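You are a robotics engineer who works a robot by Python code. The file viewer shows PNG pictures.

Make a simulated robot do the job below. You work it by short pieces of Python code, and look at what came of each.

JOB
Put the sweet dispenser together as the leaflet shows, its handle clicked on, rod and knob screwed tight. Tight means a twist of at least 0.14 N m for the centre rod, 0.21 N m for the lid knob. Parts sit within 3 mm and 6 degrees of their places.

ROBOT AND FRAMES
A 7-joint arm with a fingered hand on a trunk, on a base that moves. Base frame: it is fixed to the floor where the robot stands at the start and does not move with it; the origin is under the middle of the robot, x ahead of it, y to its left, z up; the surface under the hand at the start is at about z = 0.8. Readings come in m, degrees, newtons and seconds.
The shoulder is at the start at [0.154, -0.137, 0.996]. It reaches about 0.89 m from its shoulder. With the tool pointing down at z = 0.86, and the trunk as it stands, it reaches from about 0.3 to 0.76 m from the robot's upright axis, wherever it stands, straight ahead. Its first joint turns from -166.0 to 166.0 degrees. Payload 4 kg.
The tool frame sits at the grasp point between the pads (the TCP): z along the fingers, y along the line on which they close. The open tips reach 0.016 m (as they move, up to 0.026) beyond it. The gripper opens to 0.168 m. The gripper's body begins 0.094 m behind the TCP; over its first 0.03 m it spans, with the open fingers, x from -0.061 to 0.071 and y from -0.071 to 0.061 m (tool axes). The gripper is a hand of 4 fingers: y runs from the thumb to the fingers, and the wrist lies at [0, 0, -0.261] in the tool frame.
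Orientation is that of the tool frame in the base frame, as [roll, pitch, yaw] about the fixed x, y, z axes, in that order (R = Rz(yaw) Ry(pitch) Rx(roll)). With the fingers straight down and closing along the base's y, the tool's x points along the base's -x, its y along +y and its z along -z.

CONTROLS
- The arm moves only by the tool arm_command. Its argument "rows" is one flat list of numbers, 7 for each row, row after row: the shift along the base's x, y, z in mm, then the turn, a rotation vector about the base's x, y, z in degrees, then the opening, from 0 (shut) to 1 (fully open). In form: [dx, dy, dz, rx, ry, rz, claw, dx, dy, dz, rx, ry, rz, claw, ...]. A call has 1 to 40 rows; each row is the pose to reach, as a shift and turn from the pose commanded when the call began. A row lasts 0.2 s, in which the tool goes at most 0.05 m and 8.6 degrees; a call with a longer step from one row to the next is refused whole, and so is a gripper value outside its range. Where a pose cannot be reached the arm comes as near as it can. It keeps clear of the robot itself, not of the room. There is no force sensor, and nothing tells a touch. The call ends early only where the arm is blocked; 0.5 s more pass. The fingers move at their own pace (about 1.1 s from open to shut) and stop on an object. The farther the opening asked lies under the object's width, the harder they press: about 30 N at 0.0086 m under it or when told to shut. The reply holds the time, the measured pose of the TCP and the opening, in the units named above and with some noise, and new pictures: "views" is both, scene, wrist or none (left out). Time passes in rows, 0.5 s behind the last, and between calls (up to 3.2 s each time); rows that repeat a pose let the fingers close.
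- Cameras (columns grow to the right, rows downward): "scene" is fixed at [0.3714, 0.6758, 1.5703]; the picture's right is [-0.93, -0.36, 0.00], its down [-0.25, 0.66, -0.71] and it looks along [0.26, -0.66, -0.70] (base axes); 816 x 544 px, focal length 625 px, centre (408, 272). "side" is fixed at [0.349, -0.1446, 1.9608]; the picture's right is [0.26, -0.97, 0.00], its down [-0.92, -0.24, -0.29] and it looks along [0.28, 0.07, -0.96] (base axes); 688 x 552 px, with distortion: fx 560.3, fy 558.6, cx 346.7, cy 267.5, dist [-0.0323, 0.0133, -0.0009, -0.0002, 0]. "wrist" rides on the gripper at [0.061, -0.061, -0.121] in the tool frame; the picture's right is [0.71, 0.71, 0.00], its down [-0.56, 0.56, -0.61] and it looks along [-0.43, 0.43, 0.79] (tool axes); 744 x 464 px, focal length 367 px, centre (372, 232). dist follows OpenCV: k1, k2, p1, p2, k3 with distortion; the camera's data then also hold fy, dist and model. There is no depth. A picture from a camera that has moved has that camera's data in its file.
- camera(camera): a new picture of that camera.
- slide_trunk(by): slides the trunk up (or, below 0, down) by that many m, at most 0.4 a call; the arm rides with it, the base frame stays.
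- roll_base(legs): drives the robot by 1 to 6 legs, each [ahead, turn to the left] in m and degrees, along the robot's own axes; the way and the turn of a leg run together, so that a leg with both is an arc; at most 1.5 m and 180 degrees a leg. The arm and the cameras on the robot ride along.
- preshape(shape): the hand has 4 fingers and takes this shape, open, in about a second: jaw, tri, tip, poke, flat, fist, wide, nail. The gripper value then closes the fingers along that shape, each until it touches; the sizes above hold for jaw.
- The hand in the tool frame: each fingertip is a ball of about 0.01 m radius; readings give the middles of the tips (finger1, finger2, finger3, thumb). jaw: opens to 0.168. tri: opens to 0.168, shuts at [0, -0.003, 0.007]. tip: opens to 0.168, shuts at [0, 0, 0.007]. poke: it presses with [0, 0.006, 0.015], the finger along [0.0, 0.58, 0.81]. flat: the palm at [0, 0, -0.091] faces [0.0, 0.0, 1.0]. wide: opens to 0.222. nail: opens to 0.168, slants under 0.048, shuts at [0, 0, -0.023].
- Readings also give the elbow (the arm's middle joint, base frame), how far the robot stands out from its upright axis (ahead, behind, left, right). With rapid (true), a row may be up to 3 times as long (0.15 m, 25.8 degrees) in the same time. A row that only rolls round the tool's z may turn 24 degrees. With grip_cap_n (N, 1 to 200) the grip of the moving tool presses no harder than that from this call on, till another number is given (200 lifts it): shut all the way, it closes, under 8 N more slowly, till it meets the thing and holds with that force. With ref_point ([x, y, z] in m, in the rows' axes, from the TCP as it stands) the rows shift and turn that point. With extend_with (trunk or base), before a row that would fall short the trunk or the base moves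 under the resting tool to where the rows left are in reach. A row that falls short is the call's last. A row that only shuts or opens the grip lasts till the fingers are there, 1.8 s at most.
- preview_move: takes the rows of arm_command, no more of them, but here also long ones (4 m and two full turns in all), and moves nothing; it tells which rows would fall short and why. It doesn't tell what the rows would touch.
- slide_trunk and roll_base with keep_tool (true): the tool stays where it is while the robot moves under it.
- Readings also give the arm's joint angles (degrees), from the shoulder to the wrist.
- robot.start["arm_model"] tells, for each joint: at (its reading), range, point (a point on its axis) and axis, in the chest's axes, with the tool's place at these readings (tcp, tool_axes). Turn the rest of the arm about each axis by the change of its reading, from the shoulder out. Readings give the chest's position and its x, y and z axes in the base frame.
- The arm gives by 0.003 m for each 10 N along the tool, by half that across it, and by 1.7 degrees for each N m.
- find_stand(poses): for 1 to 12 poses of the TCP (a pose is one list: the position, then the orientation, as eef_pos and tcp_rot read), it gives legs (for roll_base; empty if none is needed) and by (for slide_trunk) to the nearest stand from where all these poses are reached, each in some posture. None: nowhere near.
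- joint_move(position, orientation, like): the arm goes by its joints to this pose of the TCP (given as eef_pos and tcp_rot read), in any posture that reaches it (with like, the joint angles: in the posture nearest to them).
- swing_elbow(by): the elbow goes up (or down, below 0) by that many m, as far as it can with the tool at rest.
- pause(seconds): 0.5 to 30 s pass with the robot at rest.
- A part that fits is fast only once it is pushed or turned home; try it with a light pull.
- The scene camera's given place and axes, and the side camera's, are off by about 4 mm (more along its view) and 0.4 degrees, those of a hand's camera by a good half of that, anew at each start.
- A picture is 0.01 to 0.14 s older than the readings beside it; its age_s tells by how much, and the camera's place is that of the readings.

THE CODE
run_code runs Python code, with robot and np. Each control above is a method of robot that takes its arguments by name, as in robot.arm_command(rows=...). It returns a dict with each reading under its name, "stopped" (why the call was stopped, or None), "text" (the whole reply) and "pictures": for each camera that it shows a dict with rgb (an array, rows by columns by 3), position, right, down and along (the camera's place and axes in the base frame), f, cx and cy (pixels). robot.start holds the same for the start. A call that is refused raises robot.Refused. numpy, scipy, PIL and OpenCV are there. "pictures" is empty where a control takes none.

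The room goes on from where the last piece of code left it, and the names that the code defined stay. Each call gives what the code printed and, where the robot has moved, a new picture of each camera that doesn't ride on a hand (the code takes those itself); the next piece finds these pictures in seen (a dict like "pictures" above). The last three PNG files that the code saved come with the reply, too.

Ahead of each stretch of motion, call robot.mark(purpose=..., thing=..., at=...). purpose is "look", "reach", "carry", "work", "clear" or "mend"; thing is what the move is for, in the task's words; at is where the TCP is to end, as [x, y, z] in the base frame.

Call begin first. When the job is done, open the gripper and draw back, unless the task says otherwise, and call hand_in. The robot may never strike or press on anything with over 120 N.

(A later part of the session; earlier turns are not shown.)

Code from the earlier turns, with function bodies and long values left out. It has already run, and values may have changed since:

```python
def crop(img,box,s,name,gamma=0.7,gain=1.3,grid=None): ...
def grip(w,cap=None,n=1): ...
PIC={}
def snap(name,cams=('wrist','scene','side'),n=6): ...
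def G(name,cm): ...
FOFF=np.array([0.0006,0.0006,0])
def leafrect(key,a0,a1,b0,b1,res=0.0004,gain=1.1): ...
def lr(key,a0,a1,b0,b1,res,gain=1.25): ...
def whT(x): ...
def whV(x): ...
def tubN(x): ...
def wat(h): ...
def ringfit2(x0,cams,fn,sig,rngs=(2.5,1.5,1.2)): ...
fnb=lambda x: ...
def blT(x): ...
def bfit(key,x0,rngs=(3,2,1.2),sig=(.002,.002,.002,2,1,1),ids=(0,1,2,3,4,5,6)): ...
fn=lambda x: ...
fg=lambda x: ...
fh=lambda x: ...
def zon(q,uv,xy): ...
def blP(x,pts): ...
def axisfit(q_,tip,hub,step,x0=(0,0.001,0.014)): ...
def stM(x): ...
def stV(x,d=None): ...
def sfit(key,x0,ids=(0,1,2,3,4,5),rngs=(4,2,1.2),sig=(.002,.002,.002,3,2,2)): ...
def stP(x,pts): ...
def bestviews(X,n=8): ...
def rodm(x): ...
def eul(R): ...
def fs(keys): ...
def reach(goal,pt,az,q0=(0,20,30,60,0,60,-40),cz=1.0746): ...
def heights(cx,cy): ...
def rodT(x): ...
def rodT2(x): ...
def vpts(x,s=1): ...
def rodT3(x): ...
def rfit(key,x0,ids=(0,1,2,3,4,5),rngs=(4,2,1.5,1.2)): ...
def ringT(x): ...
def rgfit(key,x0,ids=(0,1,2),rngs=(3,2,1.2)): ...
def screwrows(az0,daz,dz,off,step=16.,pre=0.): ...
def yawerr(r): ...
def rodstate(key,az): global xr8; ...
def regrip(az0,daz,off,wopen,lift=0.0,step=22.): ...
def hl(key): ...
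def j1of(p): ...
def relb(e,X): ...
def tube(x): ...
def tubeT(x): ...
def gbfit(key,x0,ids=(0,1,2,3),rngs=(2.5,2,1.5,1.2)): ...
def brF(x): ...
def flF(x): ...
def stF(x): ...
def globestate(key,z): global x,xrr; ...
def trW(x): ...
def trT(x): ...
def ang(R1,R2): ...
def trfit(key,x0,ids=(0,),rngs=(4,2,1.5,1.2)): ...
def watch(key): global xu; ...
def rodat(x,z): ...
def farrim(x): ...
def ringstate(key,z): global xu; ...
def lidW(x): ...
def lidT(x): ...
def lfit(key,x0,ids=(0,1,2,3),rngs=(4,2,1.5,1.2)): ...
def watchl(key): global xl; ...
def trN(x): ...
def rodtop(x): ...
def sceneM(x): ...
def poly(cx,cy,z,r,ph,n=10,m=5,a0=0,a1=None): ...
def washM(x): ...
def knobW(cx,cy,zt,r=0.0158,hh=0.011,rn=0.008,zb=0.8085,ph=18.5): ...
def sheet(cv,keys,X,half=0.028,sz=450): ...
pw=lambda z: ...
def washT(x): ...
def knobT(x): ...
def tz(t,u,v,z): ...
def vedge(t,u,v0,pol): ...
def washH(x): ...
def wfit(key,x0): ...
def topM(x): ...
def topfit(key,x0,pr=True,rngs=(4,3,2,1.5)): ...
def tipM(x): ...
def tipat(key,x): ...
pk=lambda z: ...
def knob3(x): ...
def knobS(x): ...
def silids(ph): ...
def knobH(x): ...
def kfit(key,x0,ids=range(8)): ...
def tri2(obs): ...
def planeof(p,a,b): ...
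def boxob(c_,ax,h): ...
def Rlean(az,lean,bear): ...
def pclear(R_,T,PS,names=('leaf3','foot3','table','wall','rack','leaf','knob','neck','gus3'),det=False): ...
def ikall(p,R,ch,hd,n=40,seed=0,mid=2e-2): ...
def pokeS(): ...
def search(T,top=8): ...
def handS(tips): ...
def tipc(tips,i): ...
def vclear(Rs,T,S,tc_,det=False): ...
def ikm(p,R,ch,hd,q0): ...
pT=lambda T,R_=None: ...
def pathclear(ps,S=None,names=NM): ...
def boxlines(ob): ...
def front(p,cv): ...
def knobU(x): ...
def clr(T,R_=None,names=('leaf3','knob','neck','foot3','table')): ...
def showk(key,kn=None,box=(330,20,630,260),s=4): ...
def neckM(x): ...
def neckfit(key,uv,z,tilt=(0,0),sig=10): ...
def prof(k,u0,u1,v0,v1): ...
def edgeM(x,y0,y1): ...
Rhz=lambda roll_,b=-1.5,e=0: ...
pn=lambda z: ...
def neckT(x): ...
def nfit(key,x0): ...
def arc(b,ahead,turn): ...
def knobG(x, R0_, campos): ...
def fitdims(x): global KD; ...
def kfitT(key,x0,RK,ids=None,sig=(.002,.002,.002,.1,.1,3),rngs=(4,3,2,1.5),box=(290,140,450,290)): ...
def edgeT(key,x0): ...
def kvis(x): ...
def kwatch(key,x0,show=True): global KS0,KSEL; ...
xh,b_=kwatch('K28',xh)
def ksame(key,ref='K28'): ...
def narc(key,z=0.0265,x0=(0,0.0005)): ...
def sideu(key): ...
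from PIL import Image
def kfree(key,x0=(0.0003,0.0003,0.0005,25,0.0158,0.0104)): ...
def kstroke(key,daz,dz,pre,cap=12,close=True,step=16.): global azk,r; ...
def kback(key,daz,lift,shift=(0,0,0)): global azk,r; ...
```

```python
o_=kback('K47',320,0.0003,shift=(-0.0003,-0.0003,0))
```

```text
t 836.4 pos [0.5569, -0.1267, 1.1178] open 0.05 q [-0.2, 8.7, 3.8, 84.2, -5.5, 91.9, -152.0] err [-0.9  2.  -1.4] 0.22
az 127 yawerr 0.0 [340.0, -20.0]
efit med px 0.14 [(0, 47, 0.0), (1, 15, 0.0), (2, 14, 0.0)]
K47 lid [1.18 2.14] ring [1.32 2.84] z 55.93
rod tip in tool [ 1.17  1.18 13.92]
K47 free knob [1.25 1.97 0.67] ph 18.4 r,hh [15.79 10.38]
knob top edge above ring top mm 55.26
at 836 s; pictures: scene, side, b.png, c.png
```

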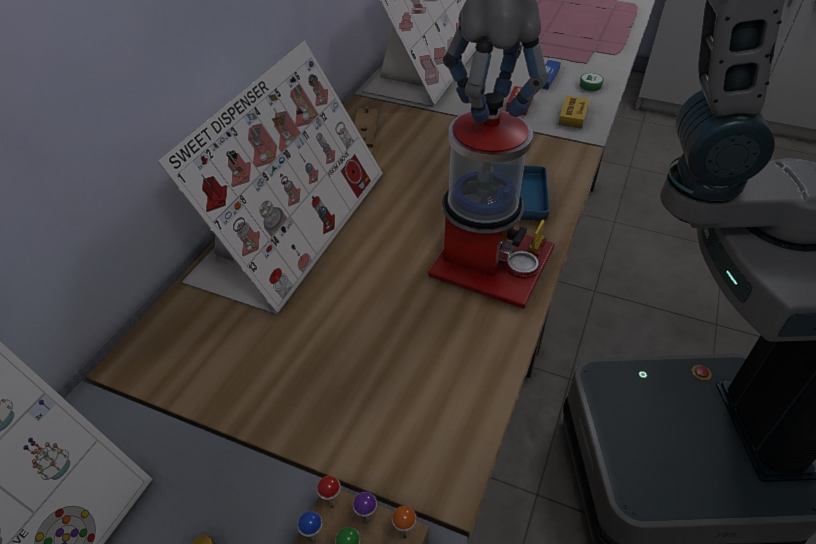

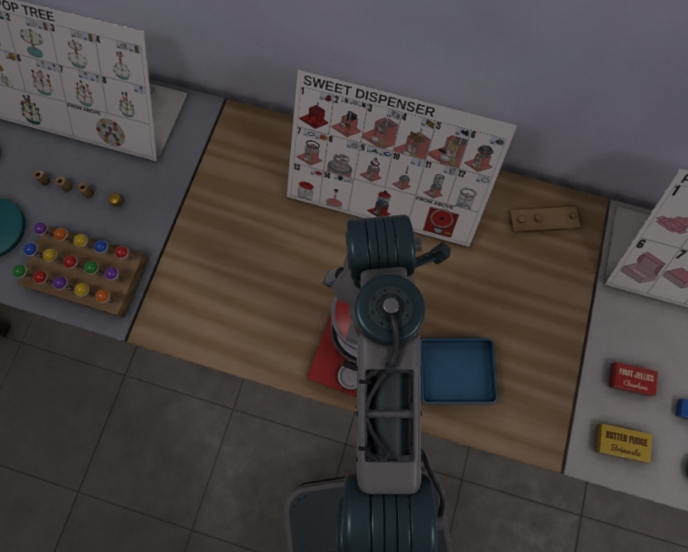

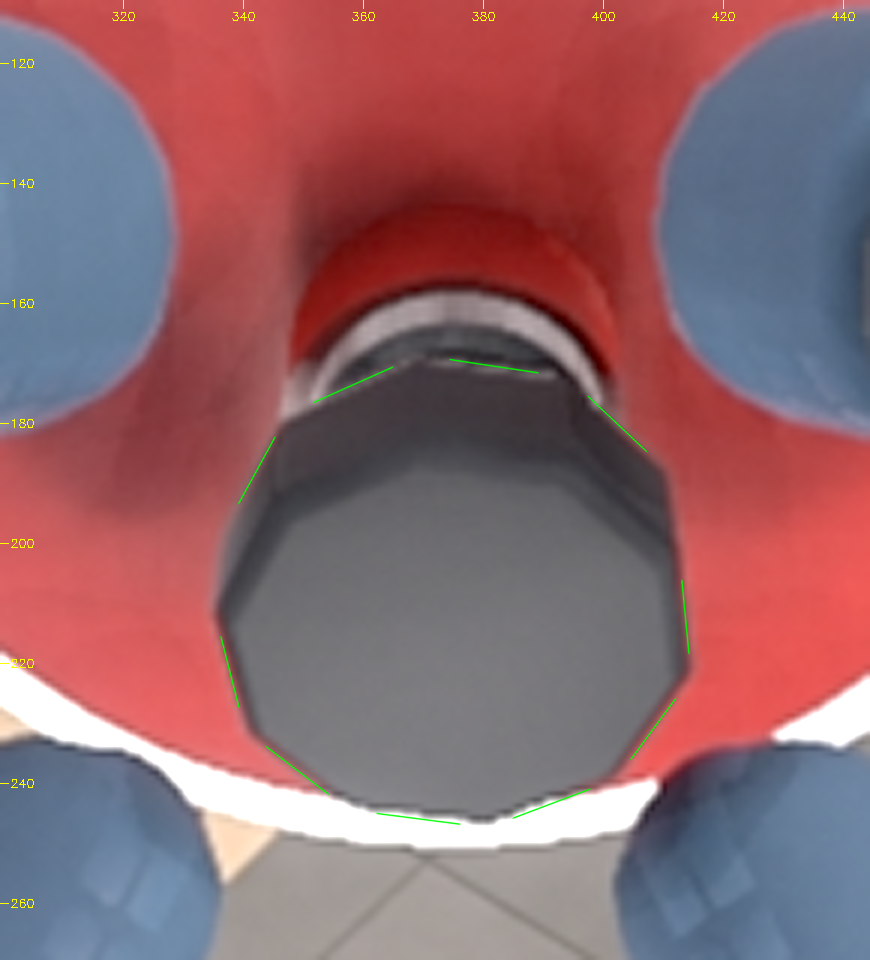

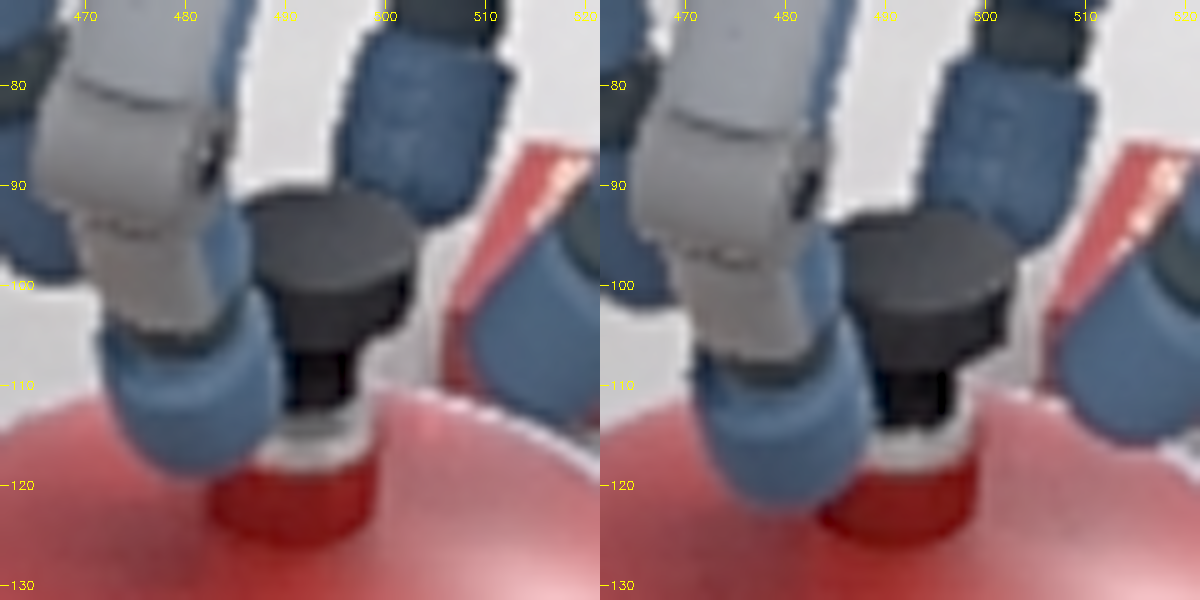

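```python
def edge_y(img,x0,x1,y0,y1):
    g=img[y0:y1,x0:x1].astype(float).mean(2).mean(1)
    a,b=g[0],g[-1]; fr=(g-b)/(a-b); return y0-0.5+fr.sum(),g.round(0)
for k in ('K37','K39','K41','K44','K47'):
    im=PIC[k,'scene']['rgb']
    print(k,[np.round(edge_y(im,489,493,87,96)[0],2)], np.round(edge_y(im,491,495,98,106)[0],2), edge_y(im,490,494,109,120)[1])
Image.fromarray(np.hstack([crop(PIC[k,'scene']['rgb'],(480,86,506,126),12,None,gain=2.2) for k in ('K37','K39','K41','K44','K47')])).save('/tmp/c.png')
```

```text
K37 [np.float64(90.03)] 100.59 [ 6.  9.  9.  7. 21. 34. 35. 53. 57. 52. 27.]
K39 [np.float64(90.8)] 101.18 [17. 19. 19. 16. 16. 32. 37. 55. 58. 51. 27.]
K41 [np.float64(91.29)] 101.99 [14. 17. 19. 22. 19. 28. 44. 55. 59. 54. 26.]
K44 [np.float64(91.9)] 102.6 [ 3.  4.  5.  8.  8.  7. 26. 59. 65. 56. 29.]
K47 [np.float64(92.45)] 103.62 [ 4.  3.  3.  5.  5. 11. 43. 65. 62. 57. 27.]
at 836 s; pictures: c.png
```

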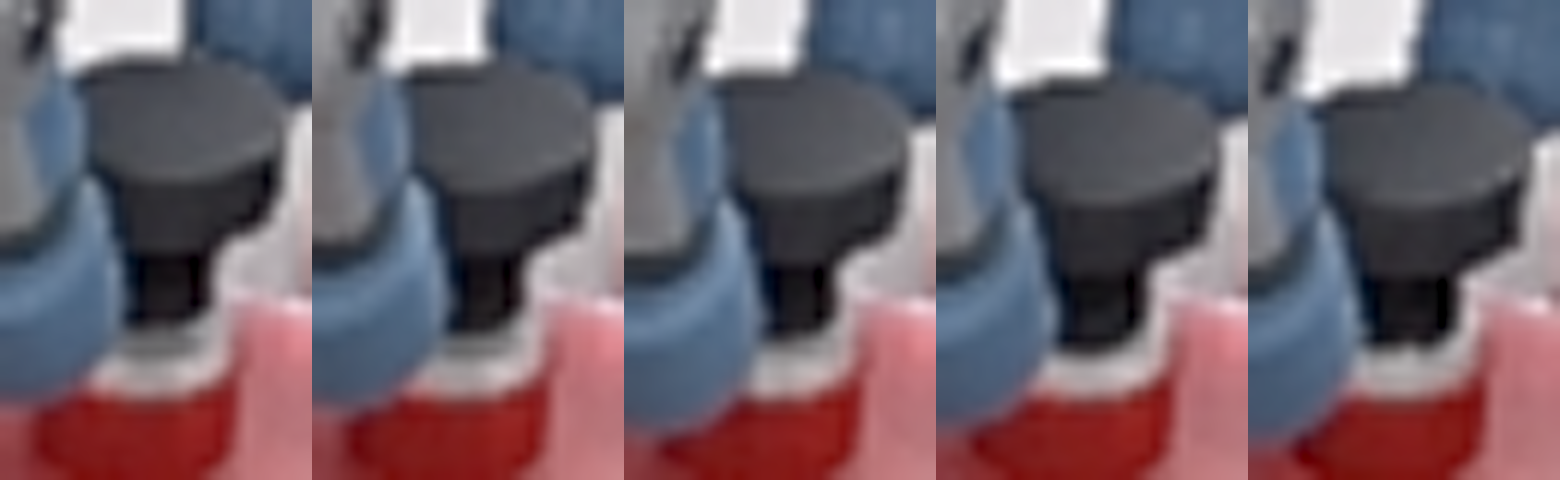

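```python
offk=FOFF+np.array([0.0009,0.0012,0])
def kph(key):
    best=None
    for ph0 in (6,15,24,33):
        x0=np.array(xh,float); x0[:2]=[0.0018,0.0007]; x0[3]=ph0
        try:
            xk,im=kwatch(key,x0)
        except Exception as e: print(e)
r=grip(0,12,n=4); snap('K48a',('wrist',))
print('yawerr',yawerr(r))
xh0=np.array(xh,float); xh=xh0.copy(); xh[:2]=[0.0018,0.0008]; xh[3]=19
kwatch('K48a',xh)
x18=kstroke('K48',-54,-0.0001,0.0,close=False,step=7.)
Image.fromarray(np.hstack([crop(G(k,'wrist')['rgb'],(320,120,425,260),6,None,gain=2,grid=20) for k in ('K48a','K48')])).save('/tmp/b.png')
```

```text
t 838.8 pos [0.557, -0.1266, 1.1174] rot [-180.0, -0.1, -98.1] open 0.0268 q [-0.2, 8.4, 3.8, 84.3, -4.4, 91.8, -152.6] stopped None err mm [-0.8  2.1 -1.8] deg 0.14
tips [[0.0243, -0.0001, 0.0057], [-0.0003, 0.0243, 0.0073], [-0.02, 0.0002, 0.0069], [0.0, -0.0209, 0.0064]]
yawerr -0.09999997461517438
K48a knob [ 1.73  1.62 -0.11] ph 17.9 px [375.7 217. ]
t 840.8 pos [0.5583, -0.1302, 1.1181] open 0.0268 q [-5.8, 14.6, 4.6, 83.3, 8.9, 92.0, -112.8] err [ 0.3  0.6 -1. ] 0.37
az 73 yawerr 0.1 [[0.0243, -0.0001, 0.0057], [-0.0003, 0.0243, 0.0073], [-0.02, 0.0002, 0.0069], [0.0, -0.0209, 0.0064]] [290.0, -70.0]
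efit med px 0.17 [(0, 54, 0.0), (1, 20, -0.0), (2, 21, 0.1)]
K48 lid [1.8  2.01] ring [2.63 2.22] z 55.15
rod tip in tool [ 1.1   1.4  13.14]
K48 knob [ 2.34  1.13 -0.59] ph 16.8 px [375.9 216. ]
at 841 s; pictures: scene, side, b.png
```

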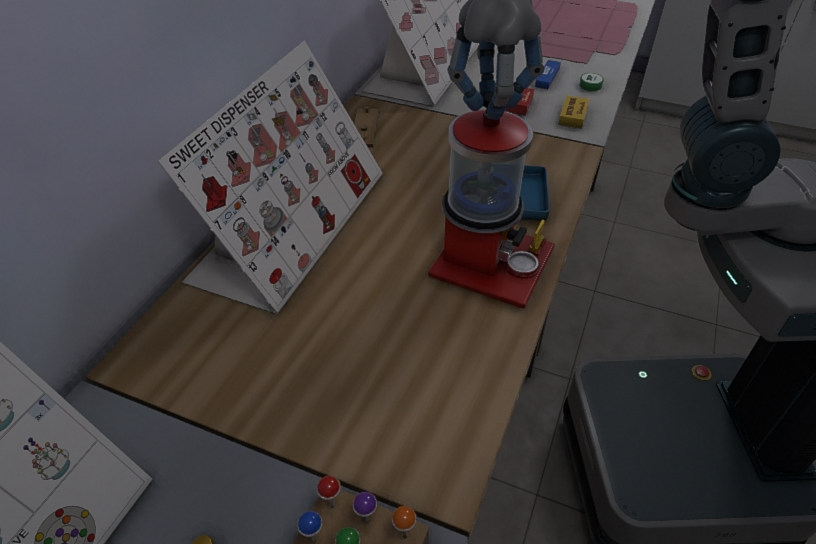

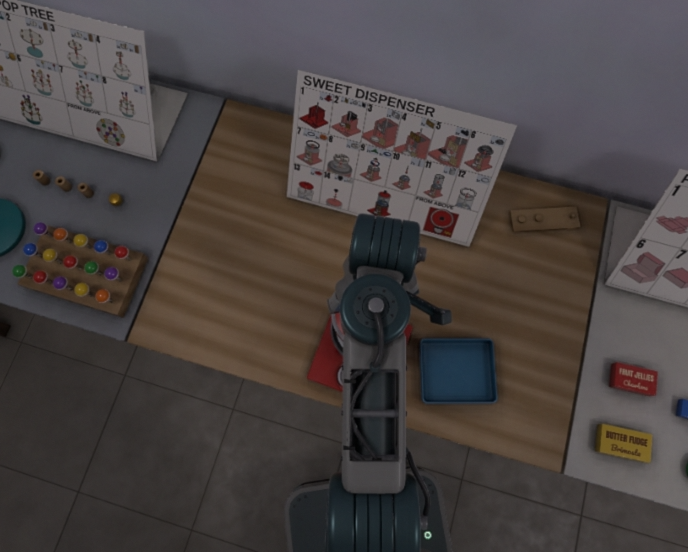

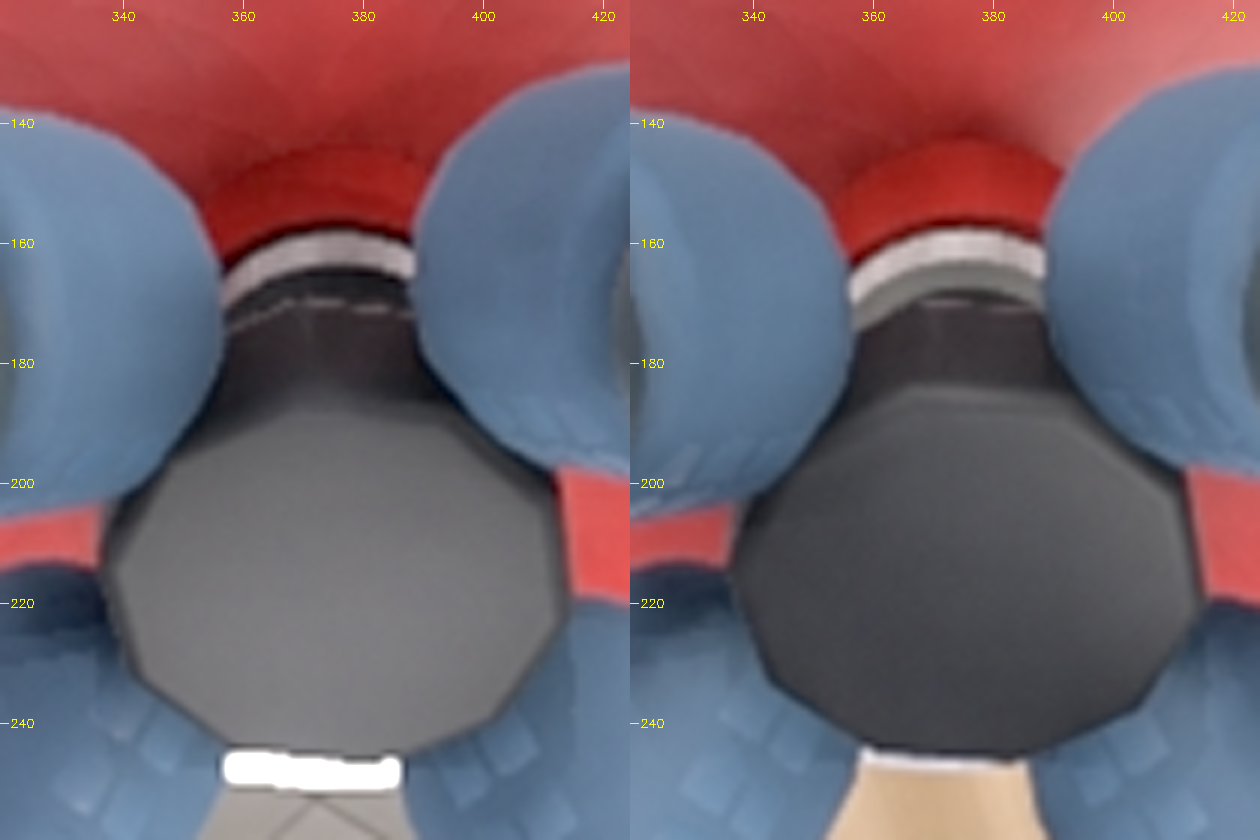

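```python
def kphase(key):
    # brute-force phase from the visible silhouette pieces
    out=[]
    for ph0 in range(0,36,4):
        x0=xh.copy(); x0[3]=ph0
        import io,contextlib
        with contextlib.redirect_stdout(io.StringIO()):
            try:
                for _ in range(2): x0,_im=kwatch(key,x0)
                out.append(round(float(x0[3]%36),1))
            except Exception as e: out.append(None)
    return out
print(kphase('K48a'),kphase('K48'))
x19=kstroke('K49',-45,-0.0001,0.0,close=False,step=6.)
print(kphase('K49'))
Image.fromarray(np.hstack([crop(G(k,'wrist')['rgb'],(320,120,425,260),5,None,gain=2,grid=20) for k in ('K48a','K48','K49')])).save('/tmp/b.png')
```

```text
[3.7, 12.2, 15.9, 16.7, 17.2, 17.7, 18.0, 24.4, 30.2] [32.3, 4.1, 10.8, 13.2, 13.9, 20.0, 26.6, 28.4, 29.4]
t 842.8 pos [0.5567, -0.1311, 1.1191] open 0.0266 q [-9.7, 20.8, 4.9, 82.8, 6.5, 92.1, -67.8] err [-0.   1.   0.1] 0.42
az 28 yawerr 0.3 [[0.0247, 0.0, 0.0069], [-0.0004, 0.0239, 0.0053], [-0.02, 0.0002, 0.0069], [0.0006, -0.0211, 0.0055]] [250.0, -120.0]
efit med px 0.15 [(0, 54, 0.1), (1, 19, -0.0), (2, 21, 0.1)]
K49 lid [1.59 1.57] ring [2.18 1.29] z 55.6
rod tip in tool [ 0.6   1.71 13.6 ]
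K49 knob [ 2.06  0.95 -0.42] ph 16.7 px [375.1 215.9]
[7.8, 9.3, 10.3, 11.1, 11.7, 18.4, 26.0, 31.8, 32.8]
at 843 s; pictures: scene, side, b.png
```

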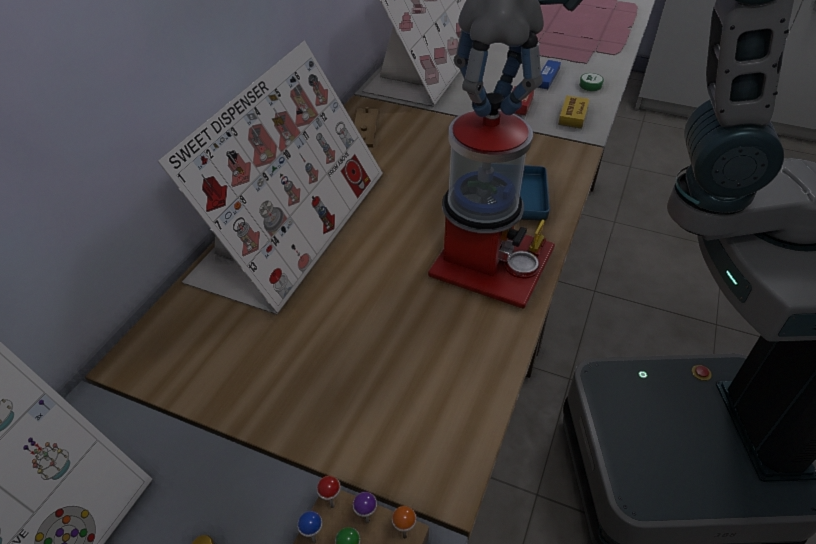

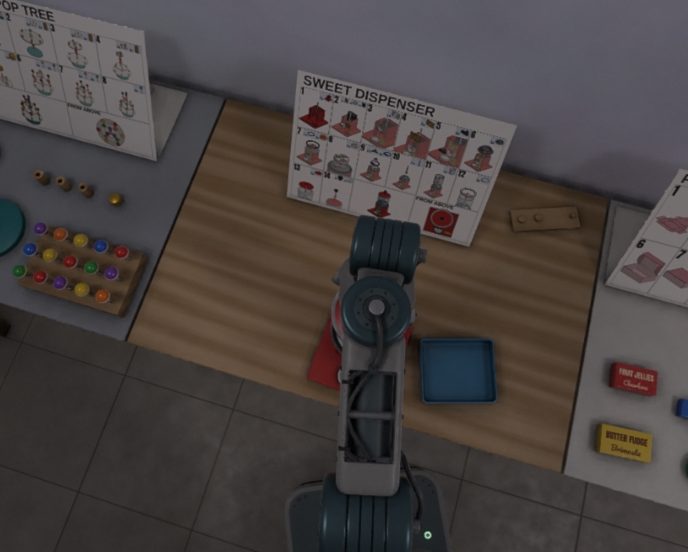

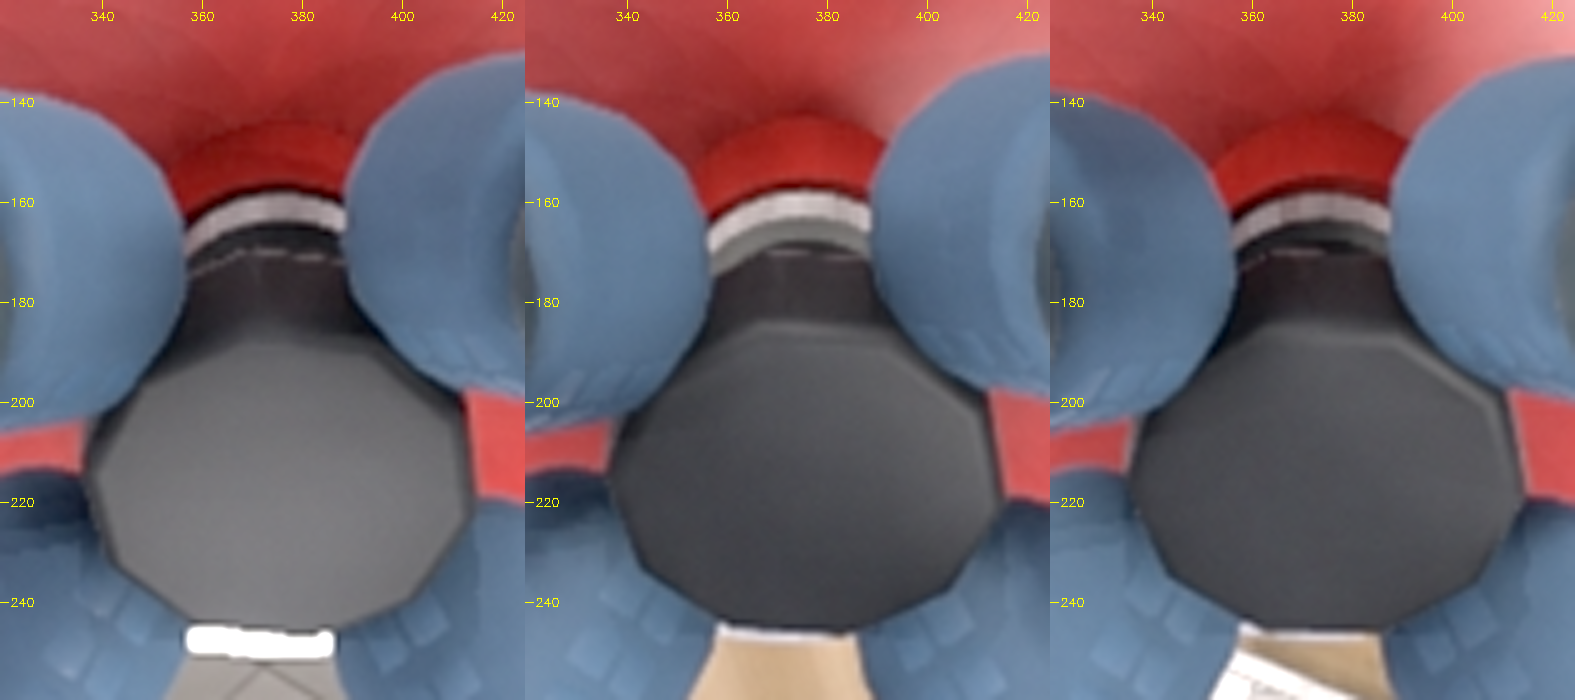

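```python
xh[3]=10
x20=kstroke('K50',-18,0.0,0.0,close=False,step=4.5)
print(kphase('K50'))
Image.fromarray(np.hstack([crop(G(k,'wrist')['rgb'],(320,120,425,260),5,None,gain=2,grid=20) for k in ('K48','K49','K50')])).save('/tmp/b.png')
```

```text
t 844.2 pos [0.555, -0.1323, 1.1182] open 0.0267 q [-13.2, 26.7, 5.7, 82.0, 3.1, 92.2, -49.1] err [-1.  -0.1 -0.8] 0.61
az 10 yawerr 0.6 [[0.0247, 0.0, 0.0069], [-0.0004, 0.0239, 0.0053], [-0.02, 0.0002, 0.0069], [0.0006, -0.0211, 0.0055]] [220.0, -140.0]
efit med px 0.19 [(0, 54, 0.1), (1, 19, -0.0), (2, 21, 0.0)]
K50 lid [1.77 1.57] ring [2.16 1.2 ] z 55.68
rod tip in tool [ 0.83  2.04 13.68]
K50 knob [1.24 1.63 0.32] ph 9.5 px [374.8 217.1]
[7.4, 8.9, 9.2, 9.6, 9.8, 11.0, 16.5, 26.7, 35.8]
at 844 s; pictures: scene, side, b.png
```

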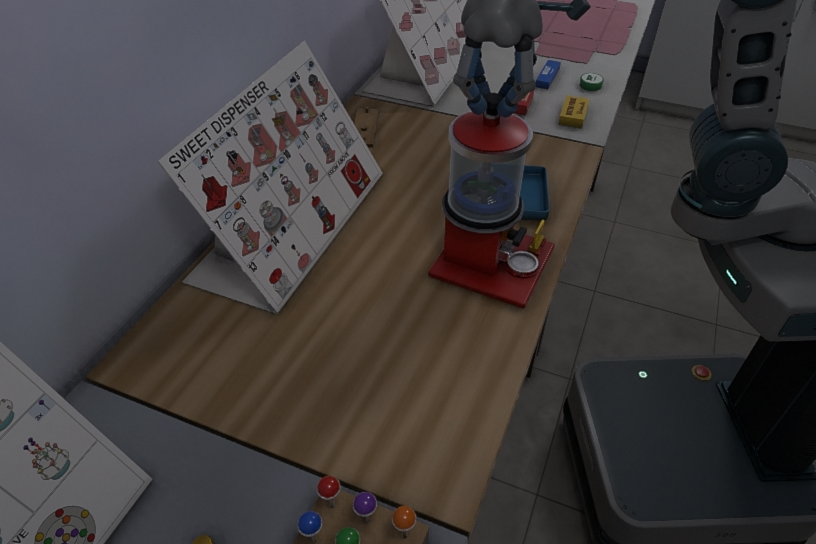

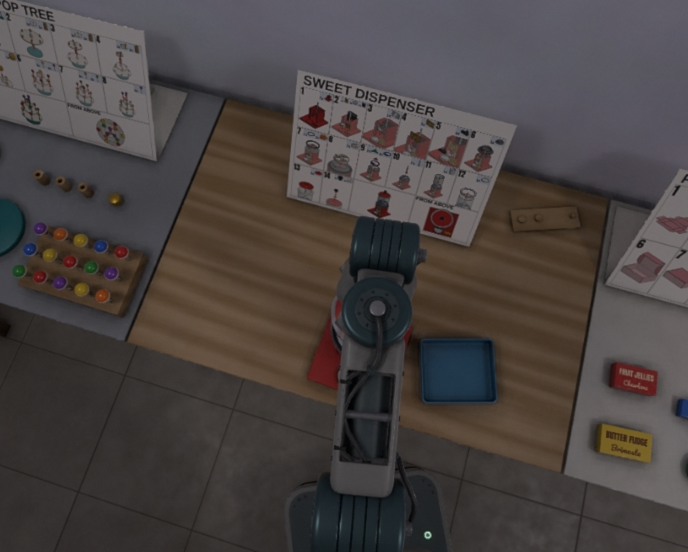

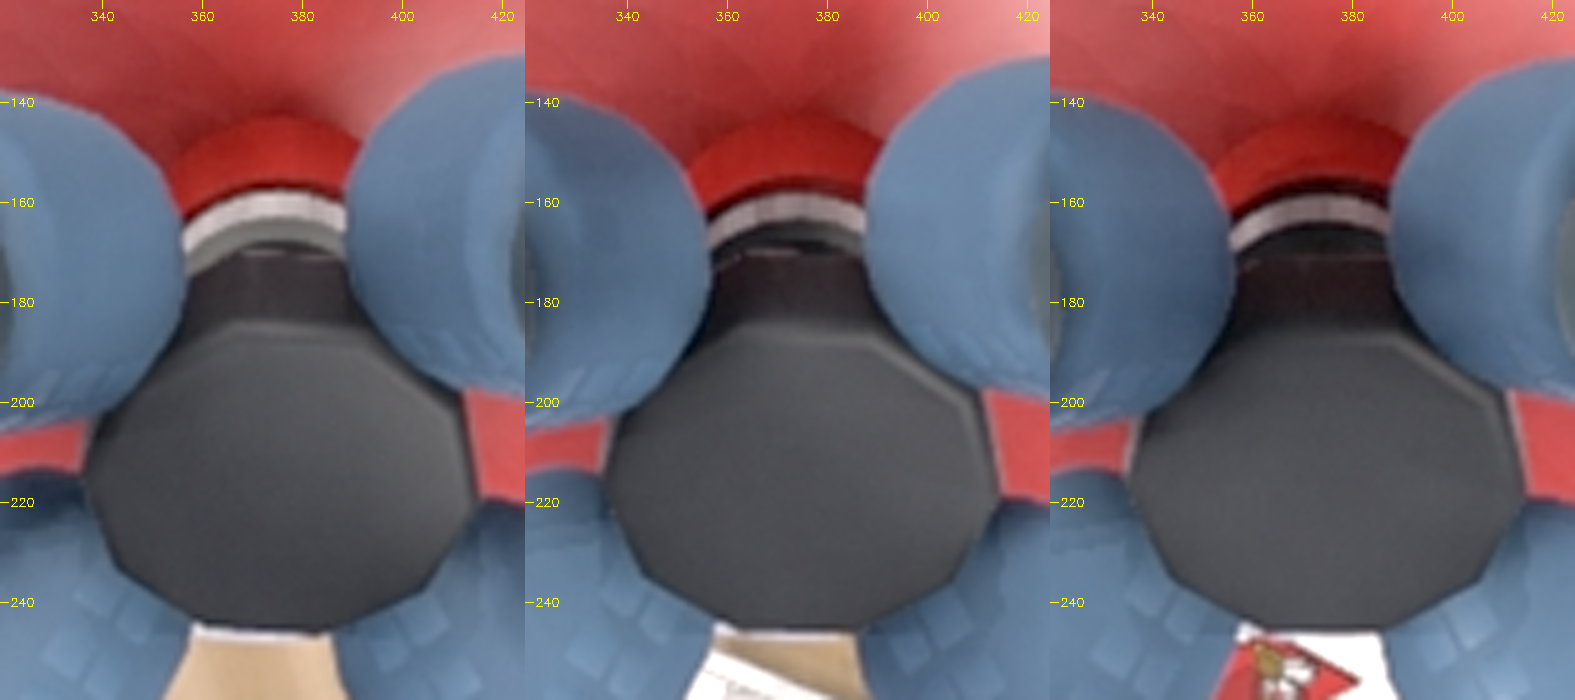

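```python
x21=kstroke('K51',-27,0.0,0.0,close=False,step=5.5)
print(kphase('K51'))
Image.fromarray(np.hstack([crop(G(k,'wrist')['rgb'],(320,120,425,260),5,None,gain=2,grid=20) for k in ('K49','K50','K51')])).save('/tmp/b.png')
```

```text
t 845.7 pos [0.5551, -0.1312, 1.1177] open 0.0266 q [-15.4, 29.5, 6.1, 81.5, 3.8, 92.1, -23.2] err [ 0.2  0.9 -1.3] 0.44
az -17 yawerr 0.3 [[0.0247, 0.0, 0.0069], [-0.0004, 0.0239, 0.0053], [-0.02, 0.0002, 0.0069], [0.0006, -0.0211, 0.0055]] [200.0, -170.0]
efit med px 0.08 [(0, 55, 0.0), (1, 21, -0.0), (2, 21, 0.0)]
K51 lid [1.58 1.17] ring [1.83 0.5 ] z 55.36
rod tip in tool [ 0.99  1.95 13.36]
K51 knob [1.32 1.27 0.36] ph 8.4 px [374.3 216.3]
[6.6, 6.7, 7.2, 7.8, 8.3, 18.5, 19.5, 25.8, 30.8]
at 846 s; pictures: scene, side, b.png
```

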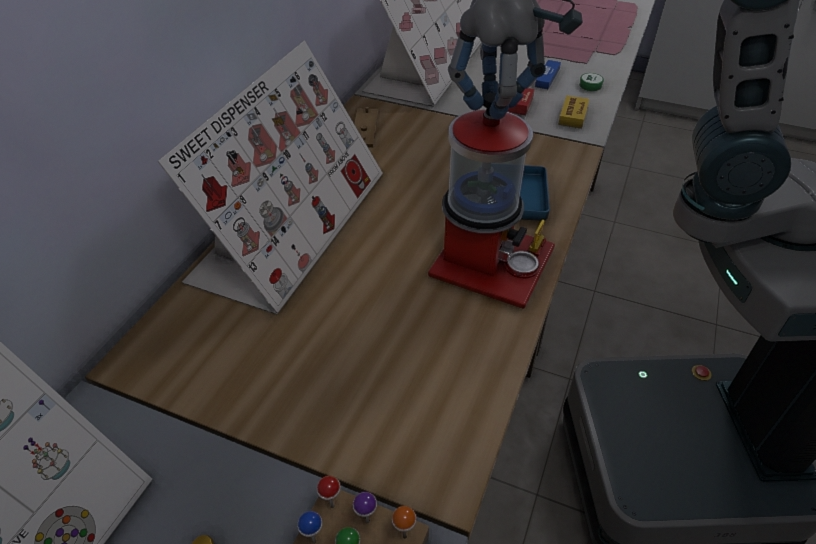

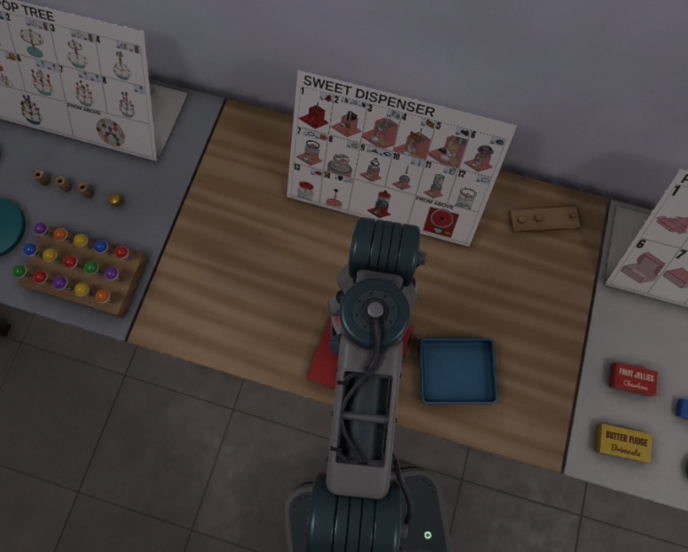

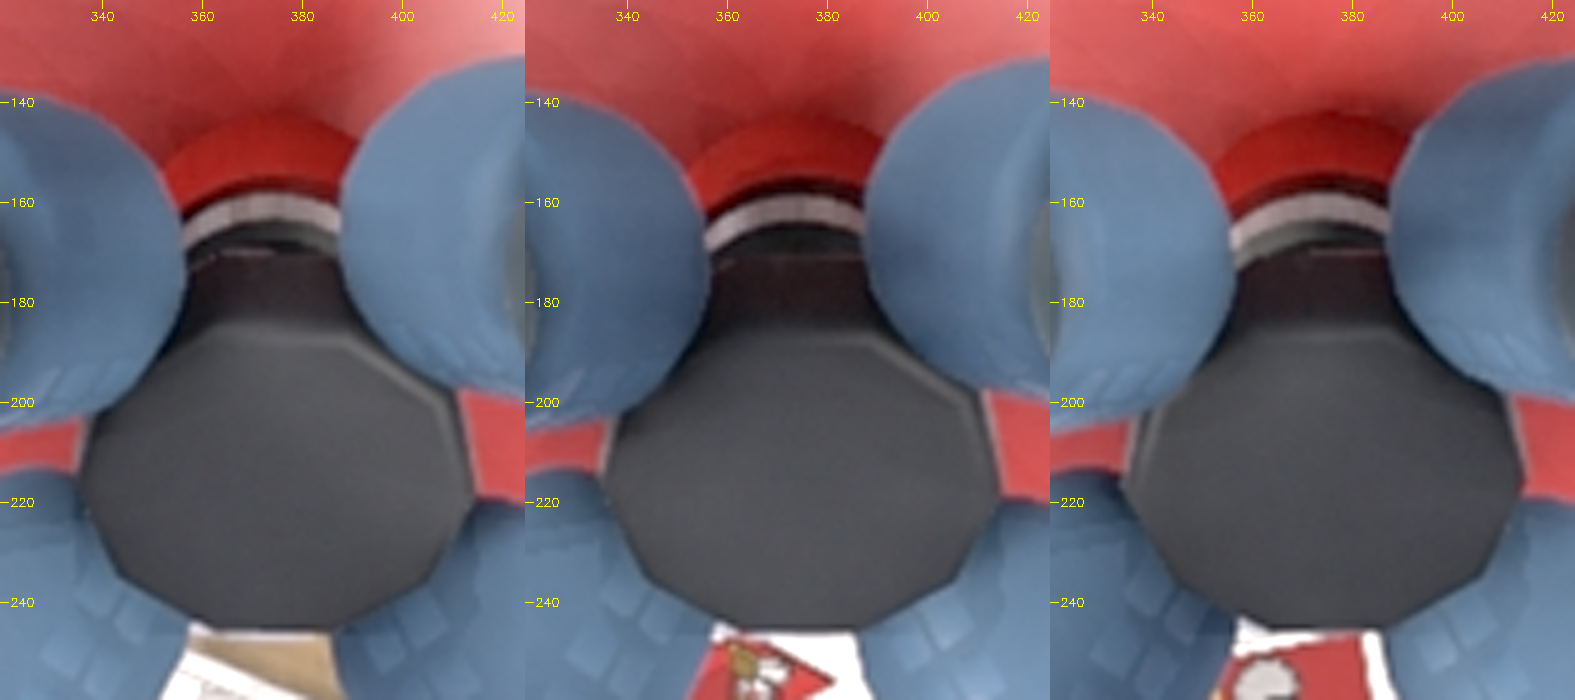

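```python
snap('K51b',('scene','wrist'),n=12)
box=(425,100,560,310)
ims=[crop(PIC[k,'scene']['rgb'],box,4,None,gain=1.8) for k in ('K44','K47','K49','K51b')]
Image.fromarray(np.hstack(ims[1:])).save('/tmp/a.png')
d=lambda a,b:np.clip(128+4*(PIC[a,'scene']['rgb'].astype(float)-PIC[b,'scene']['rgb']),0,255).astype('uint8')
Image.fromarray(np.hstack([crop(d(a,b),box,4,None,gamma=1,gain=1) for a,b in (('K47','K44'),('K49','K47'),('K51b','K49'))])).save('/tmp/b.png')
Image.fromarray(np.clip(PIC['K51b','wrist']['rgb'],0,255).astype('uint8')).resize((1488,928),Image.LANCZOS).save('/tmp/c.png')
```

```text
at 846 s; pictures: a.png, b.png, c.png
```

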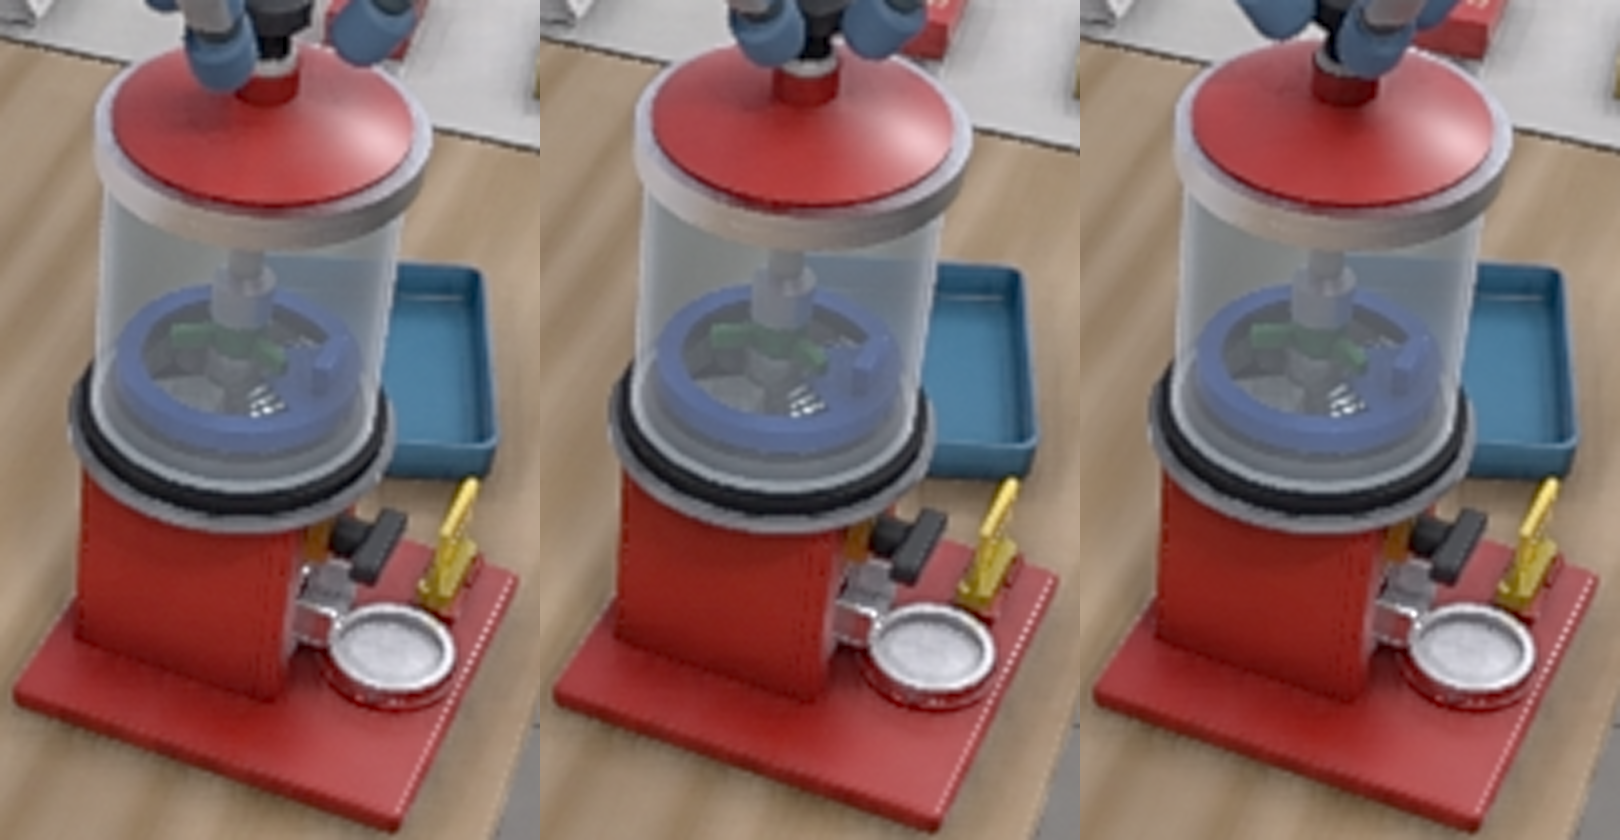

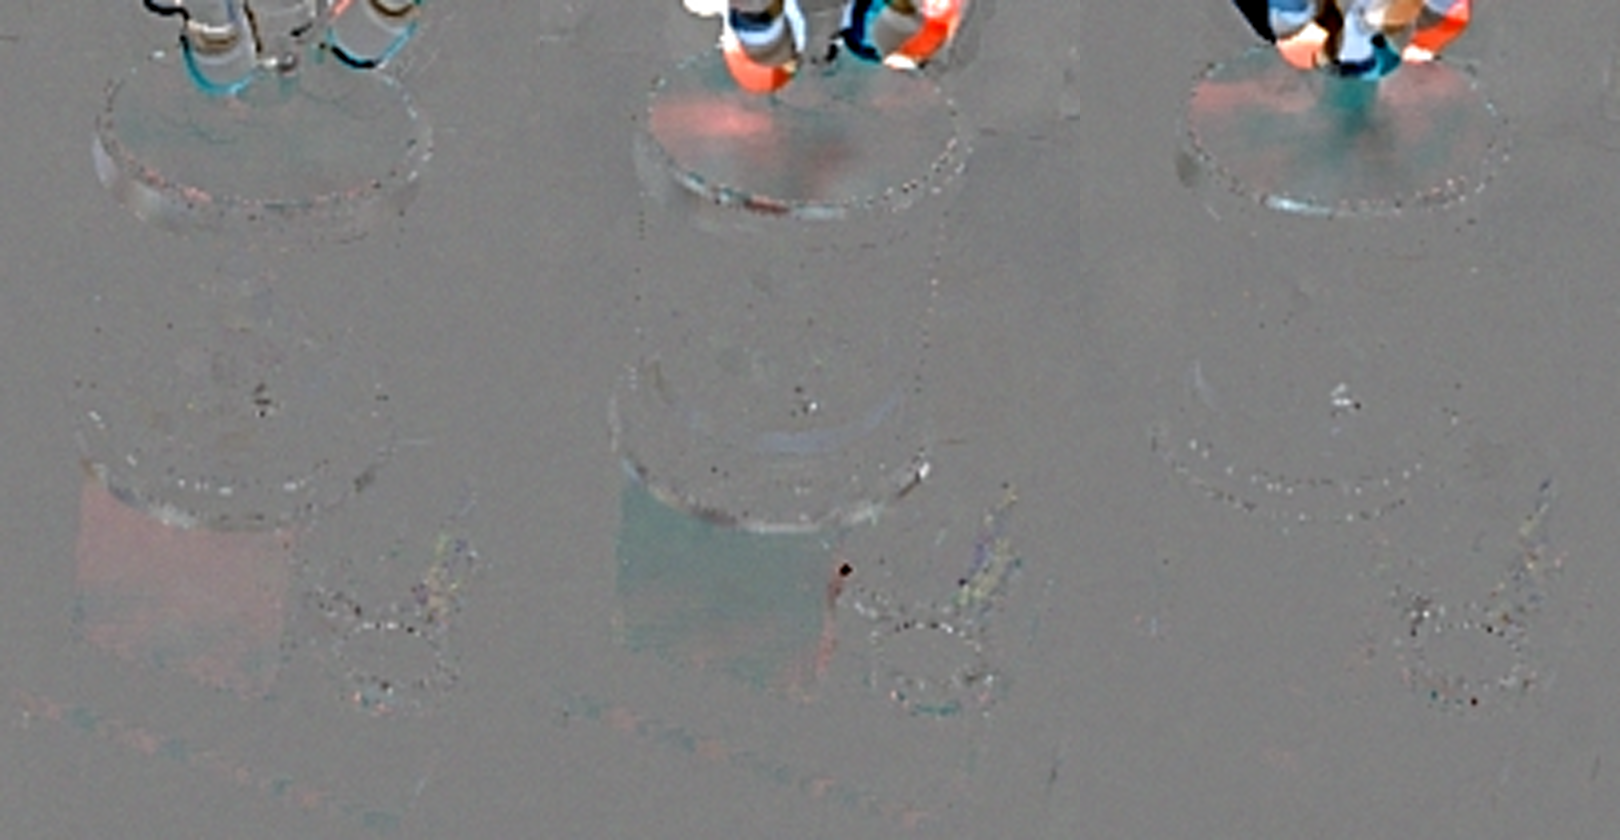

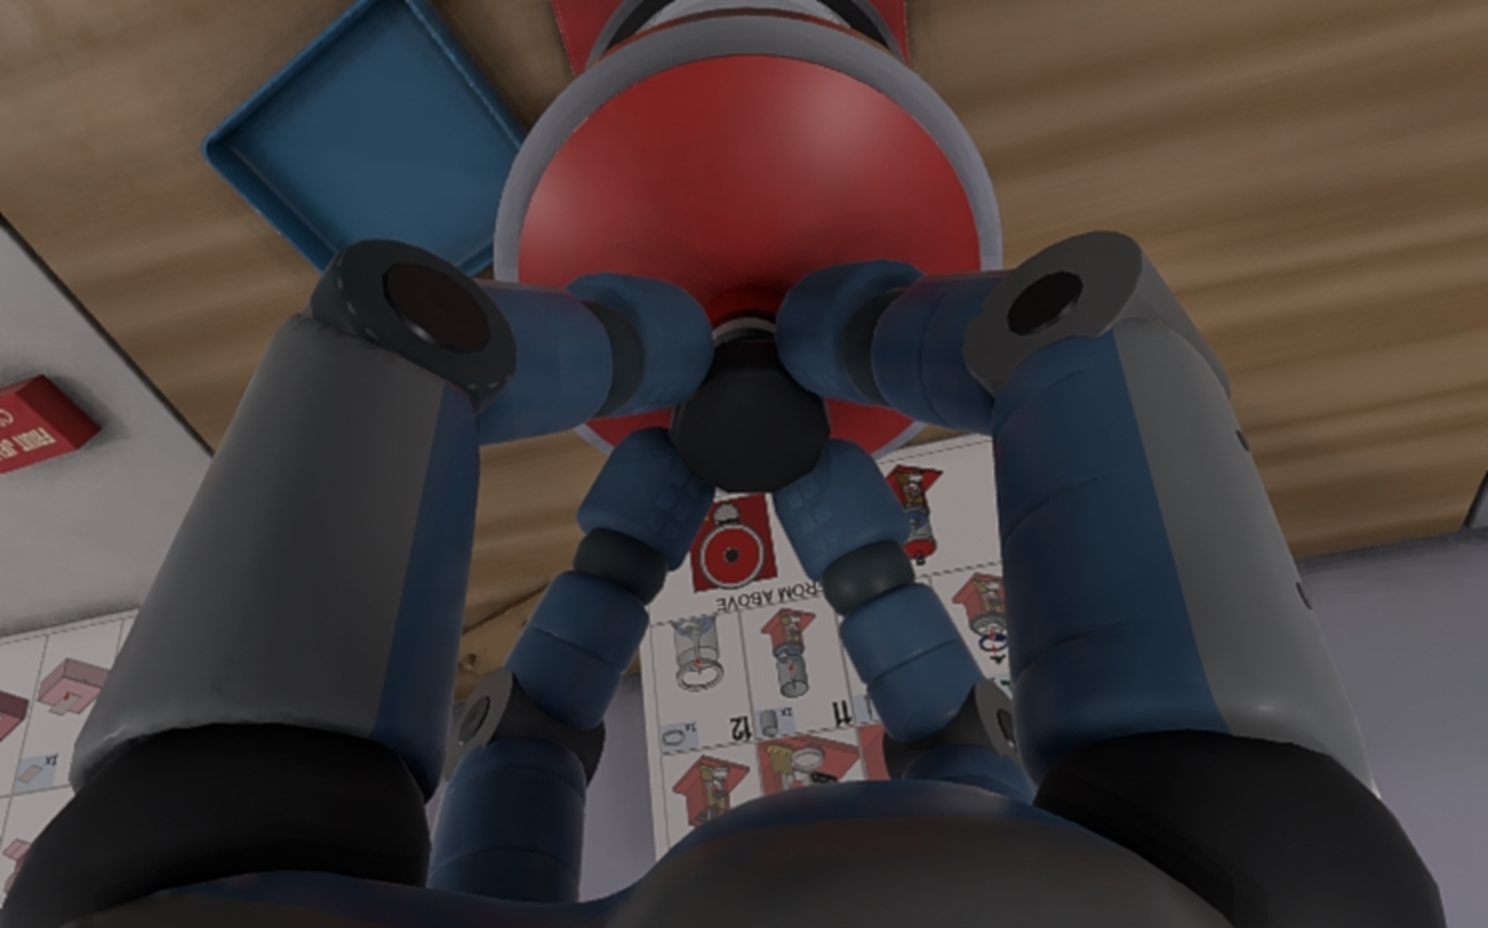

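```python
xh[3]=5
x22=kstroke('K52',-81,-0.0002,0.0,close=False,step=8.)
print(kphase('K52'))
Image.fromarray(np.hstack([crop(G(k,'wrist')['rgb'],(320,120,425,260),5,None,gain=2,grid=20) for k in ('K50','K51','K52')])).save('/tmp/b.png')
```

```text
t 848.5 pos [0.5514, -0.1299, 1.1191] open 0.0272 q [-25.1, 42.9, 9.8, 76.7, 1.8, 93.4, 55.6] err [-2.1 -0.5  0.3] 1.02
az -98 yawerr 1.0 [[0.0247, 0.0, 0.0069], [-0.0004, 0.0239, 0.0053], [-0.02, 0.0002, 0.0069], [-0.0004, -0.0206, 0.0053]] [120.0, -250.0]
efit med px 0.11 [(0, 55, 0.0), (1, 20, -0.0), (2, 19, 0.1)]
K52 lid [1.89 1.11] ring [1.25 0.75] z 56.25
rod tip in tool [ 2.55  1.81 14.25]
K52 knob [2.35 1.24 0.57] ph 3.0 px [376.1 214.4]
[36.0, 2.7, 5.5, 8.3, 19.7, 24.9, 27.8, 30.0, 30.8]
at 848 s; pictures: scene, side, b.png
```

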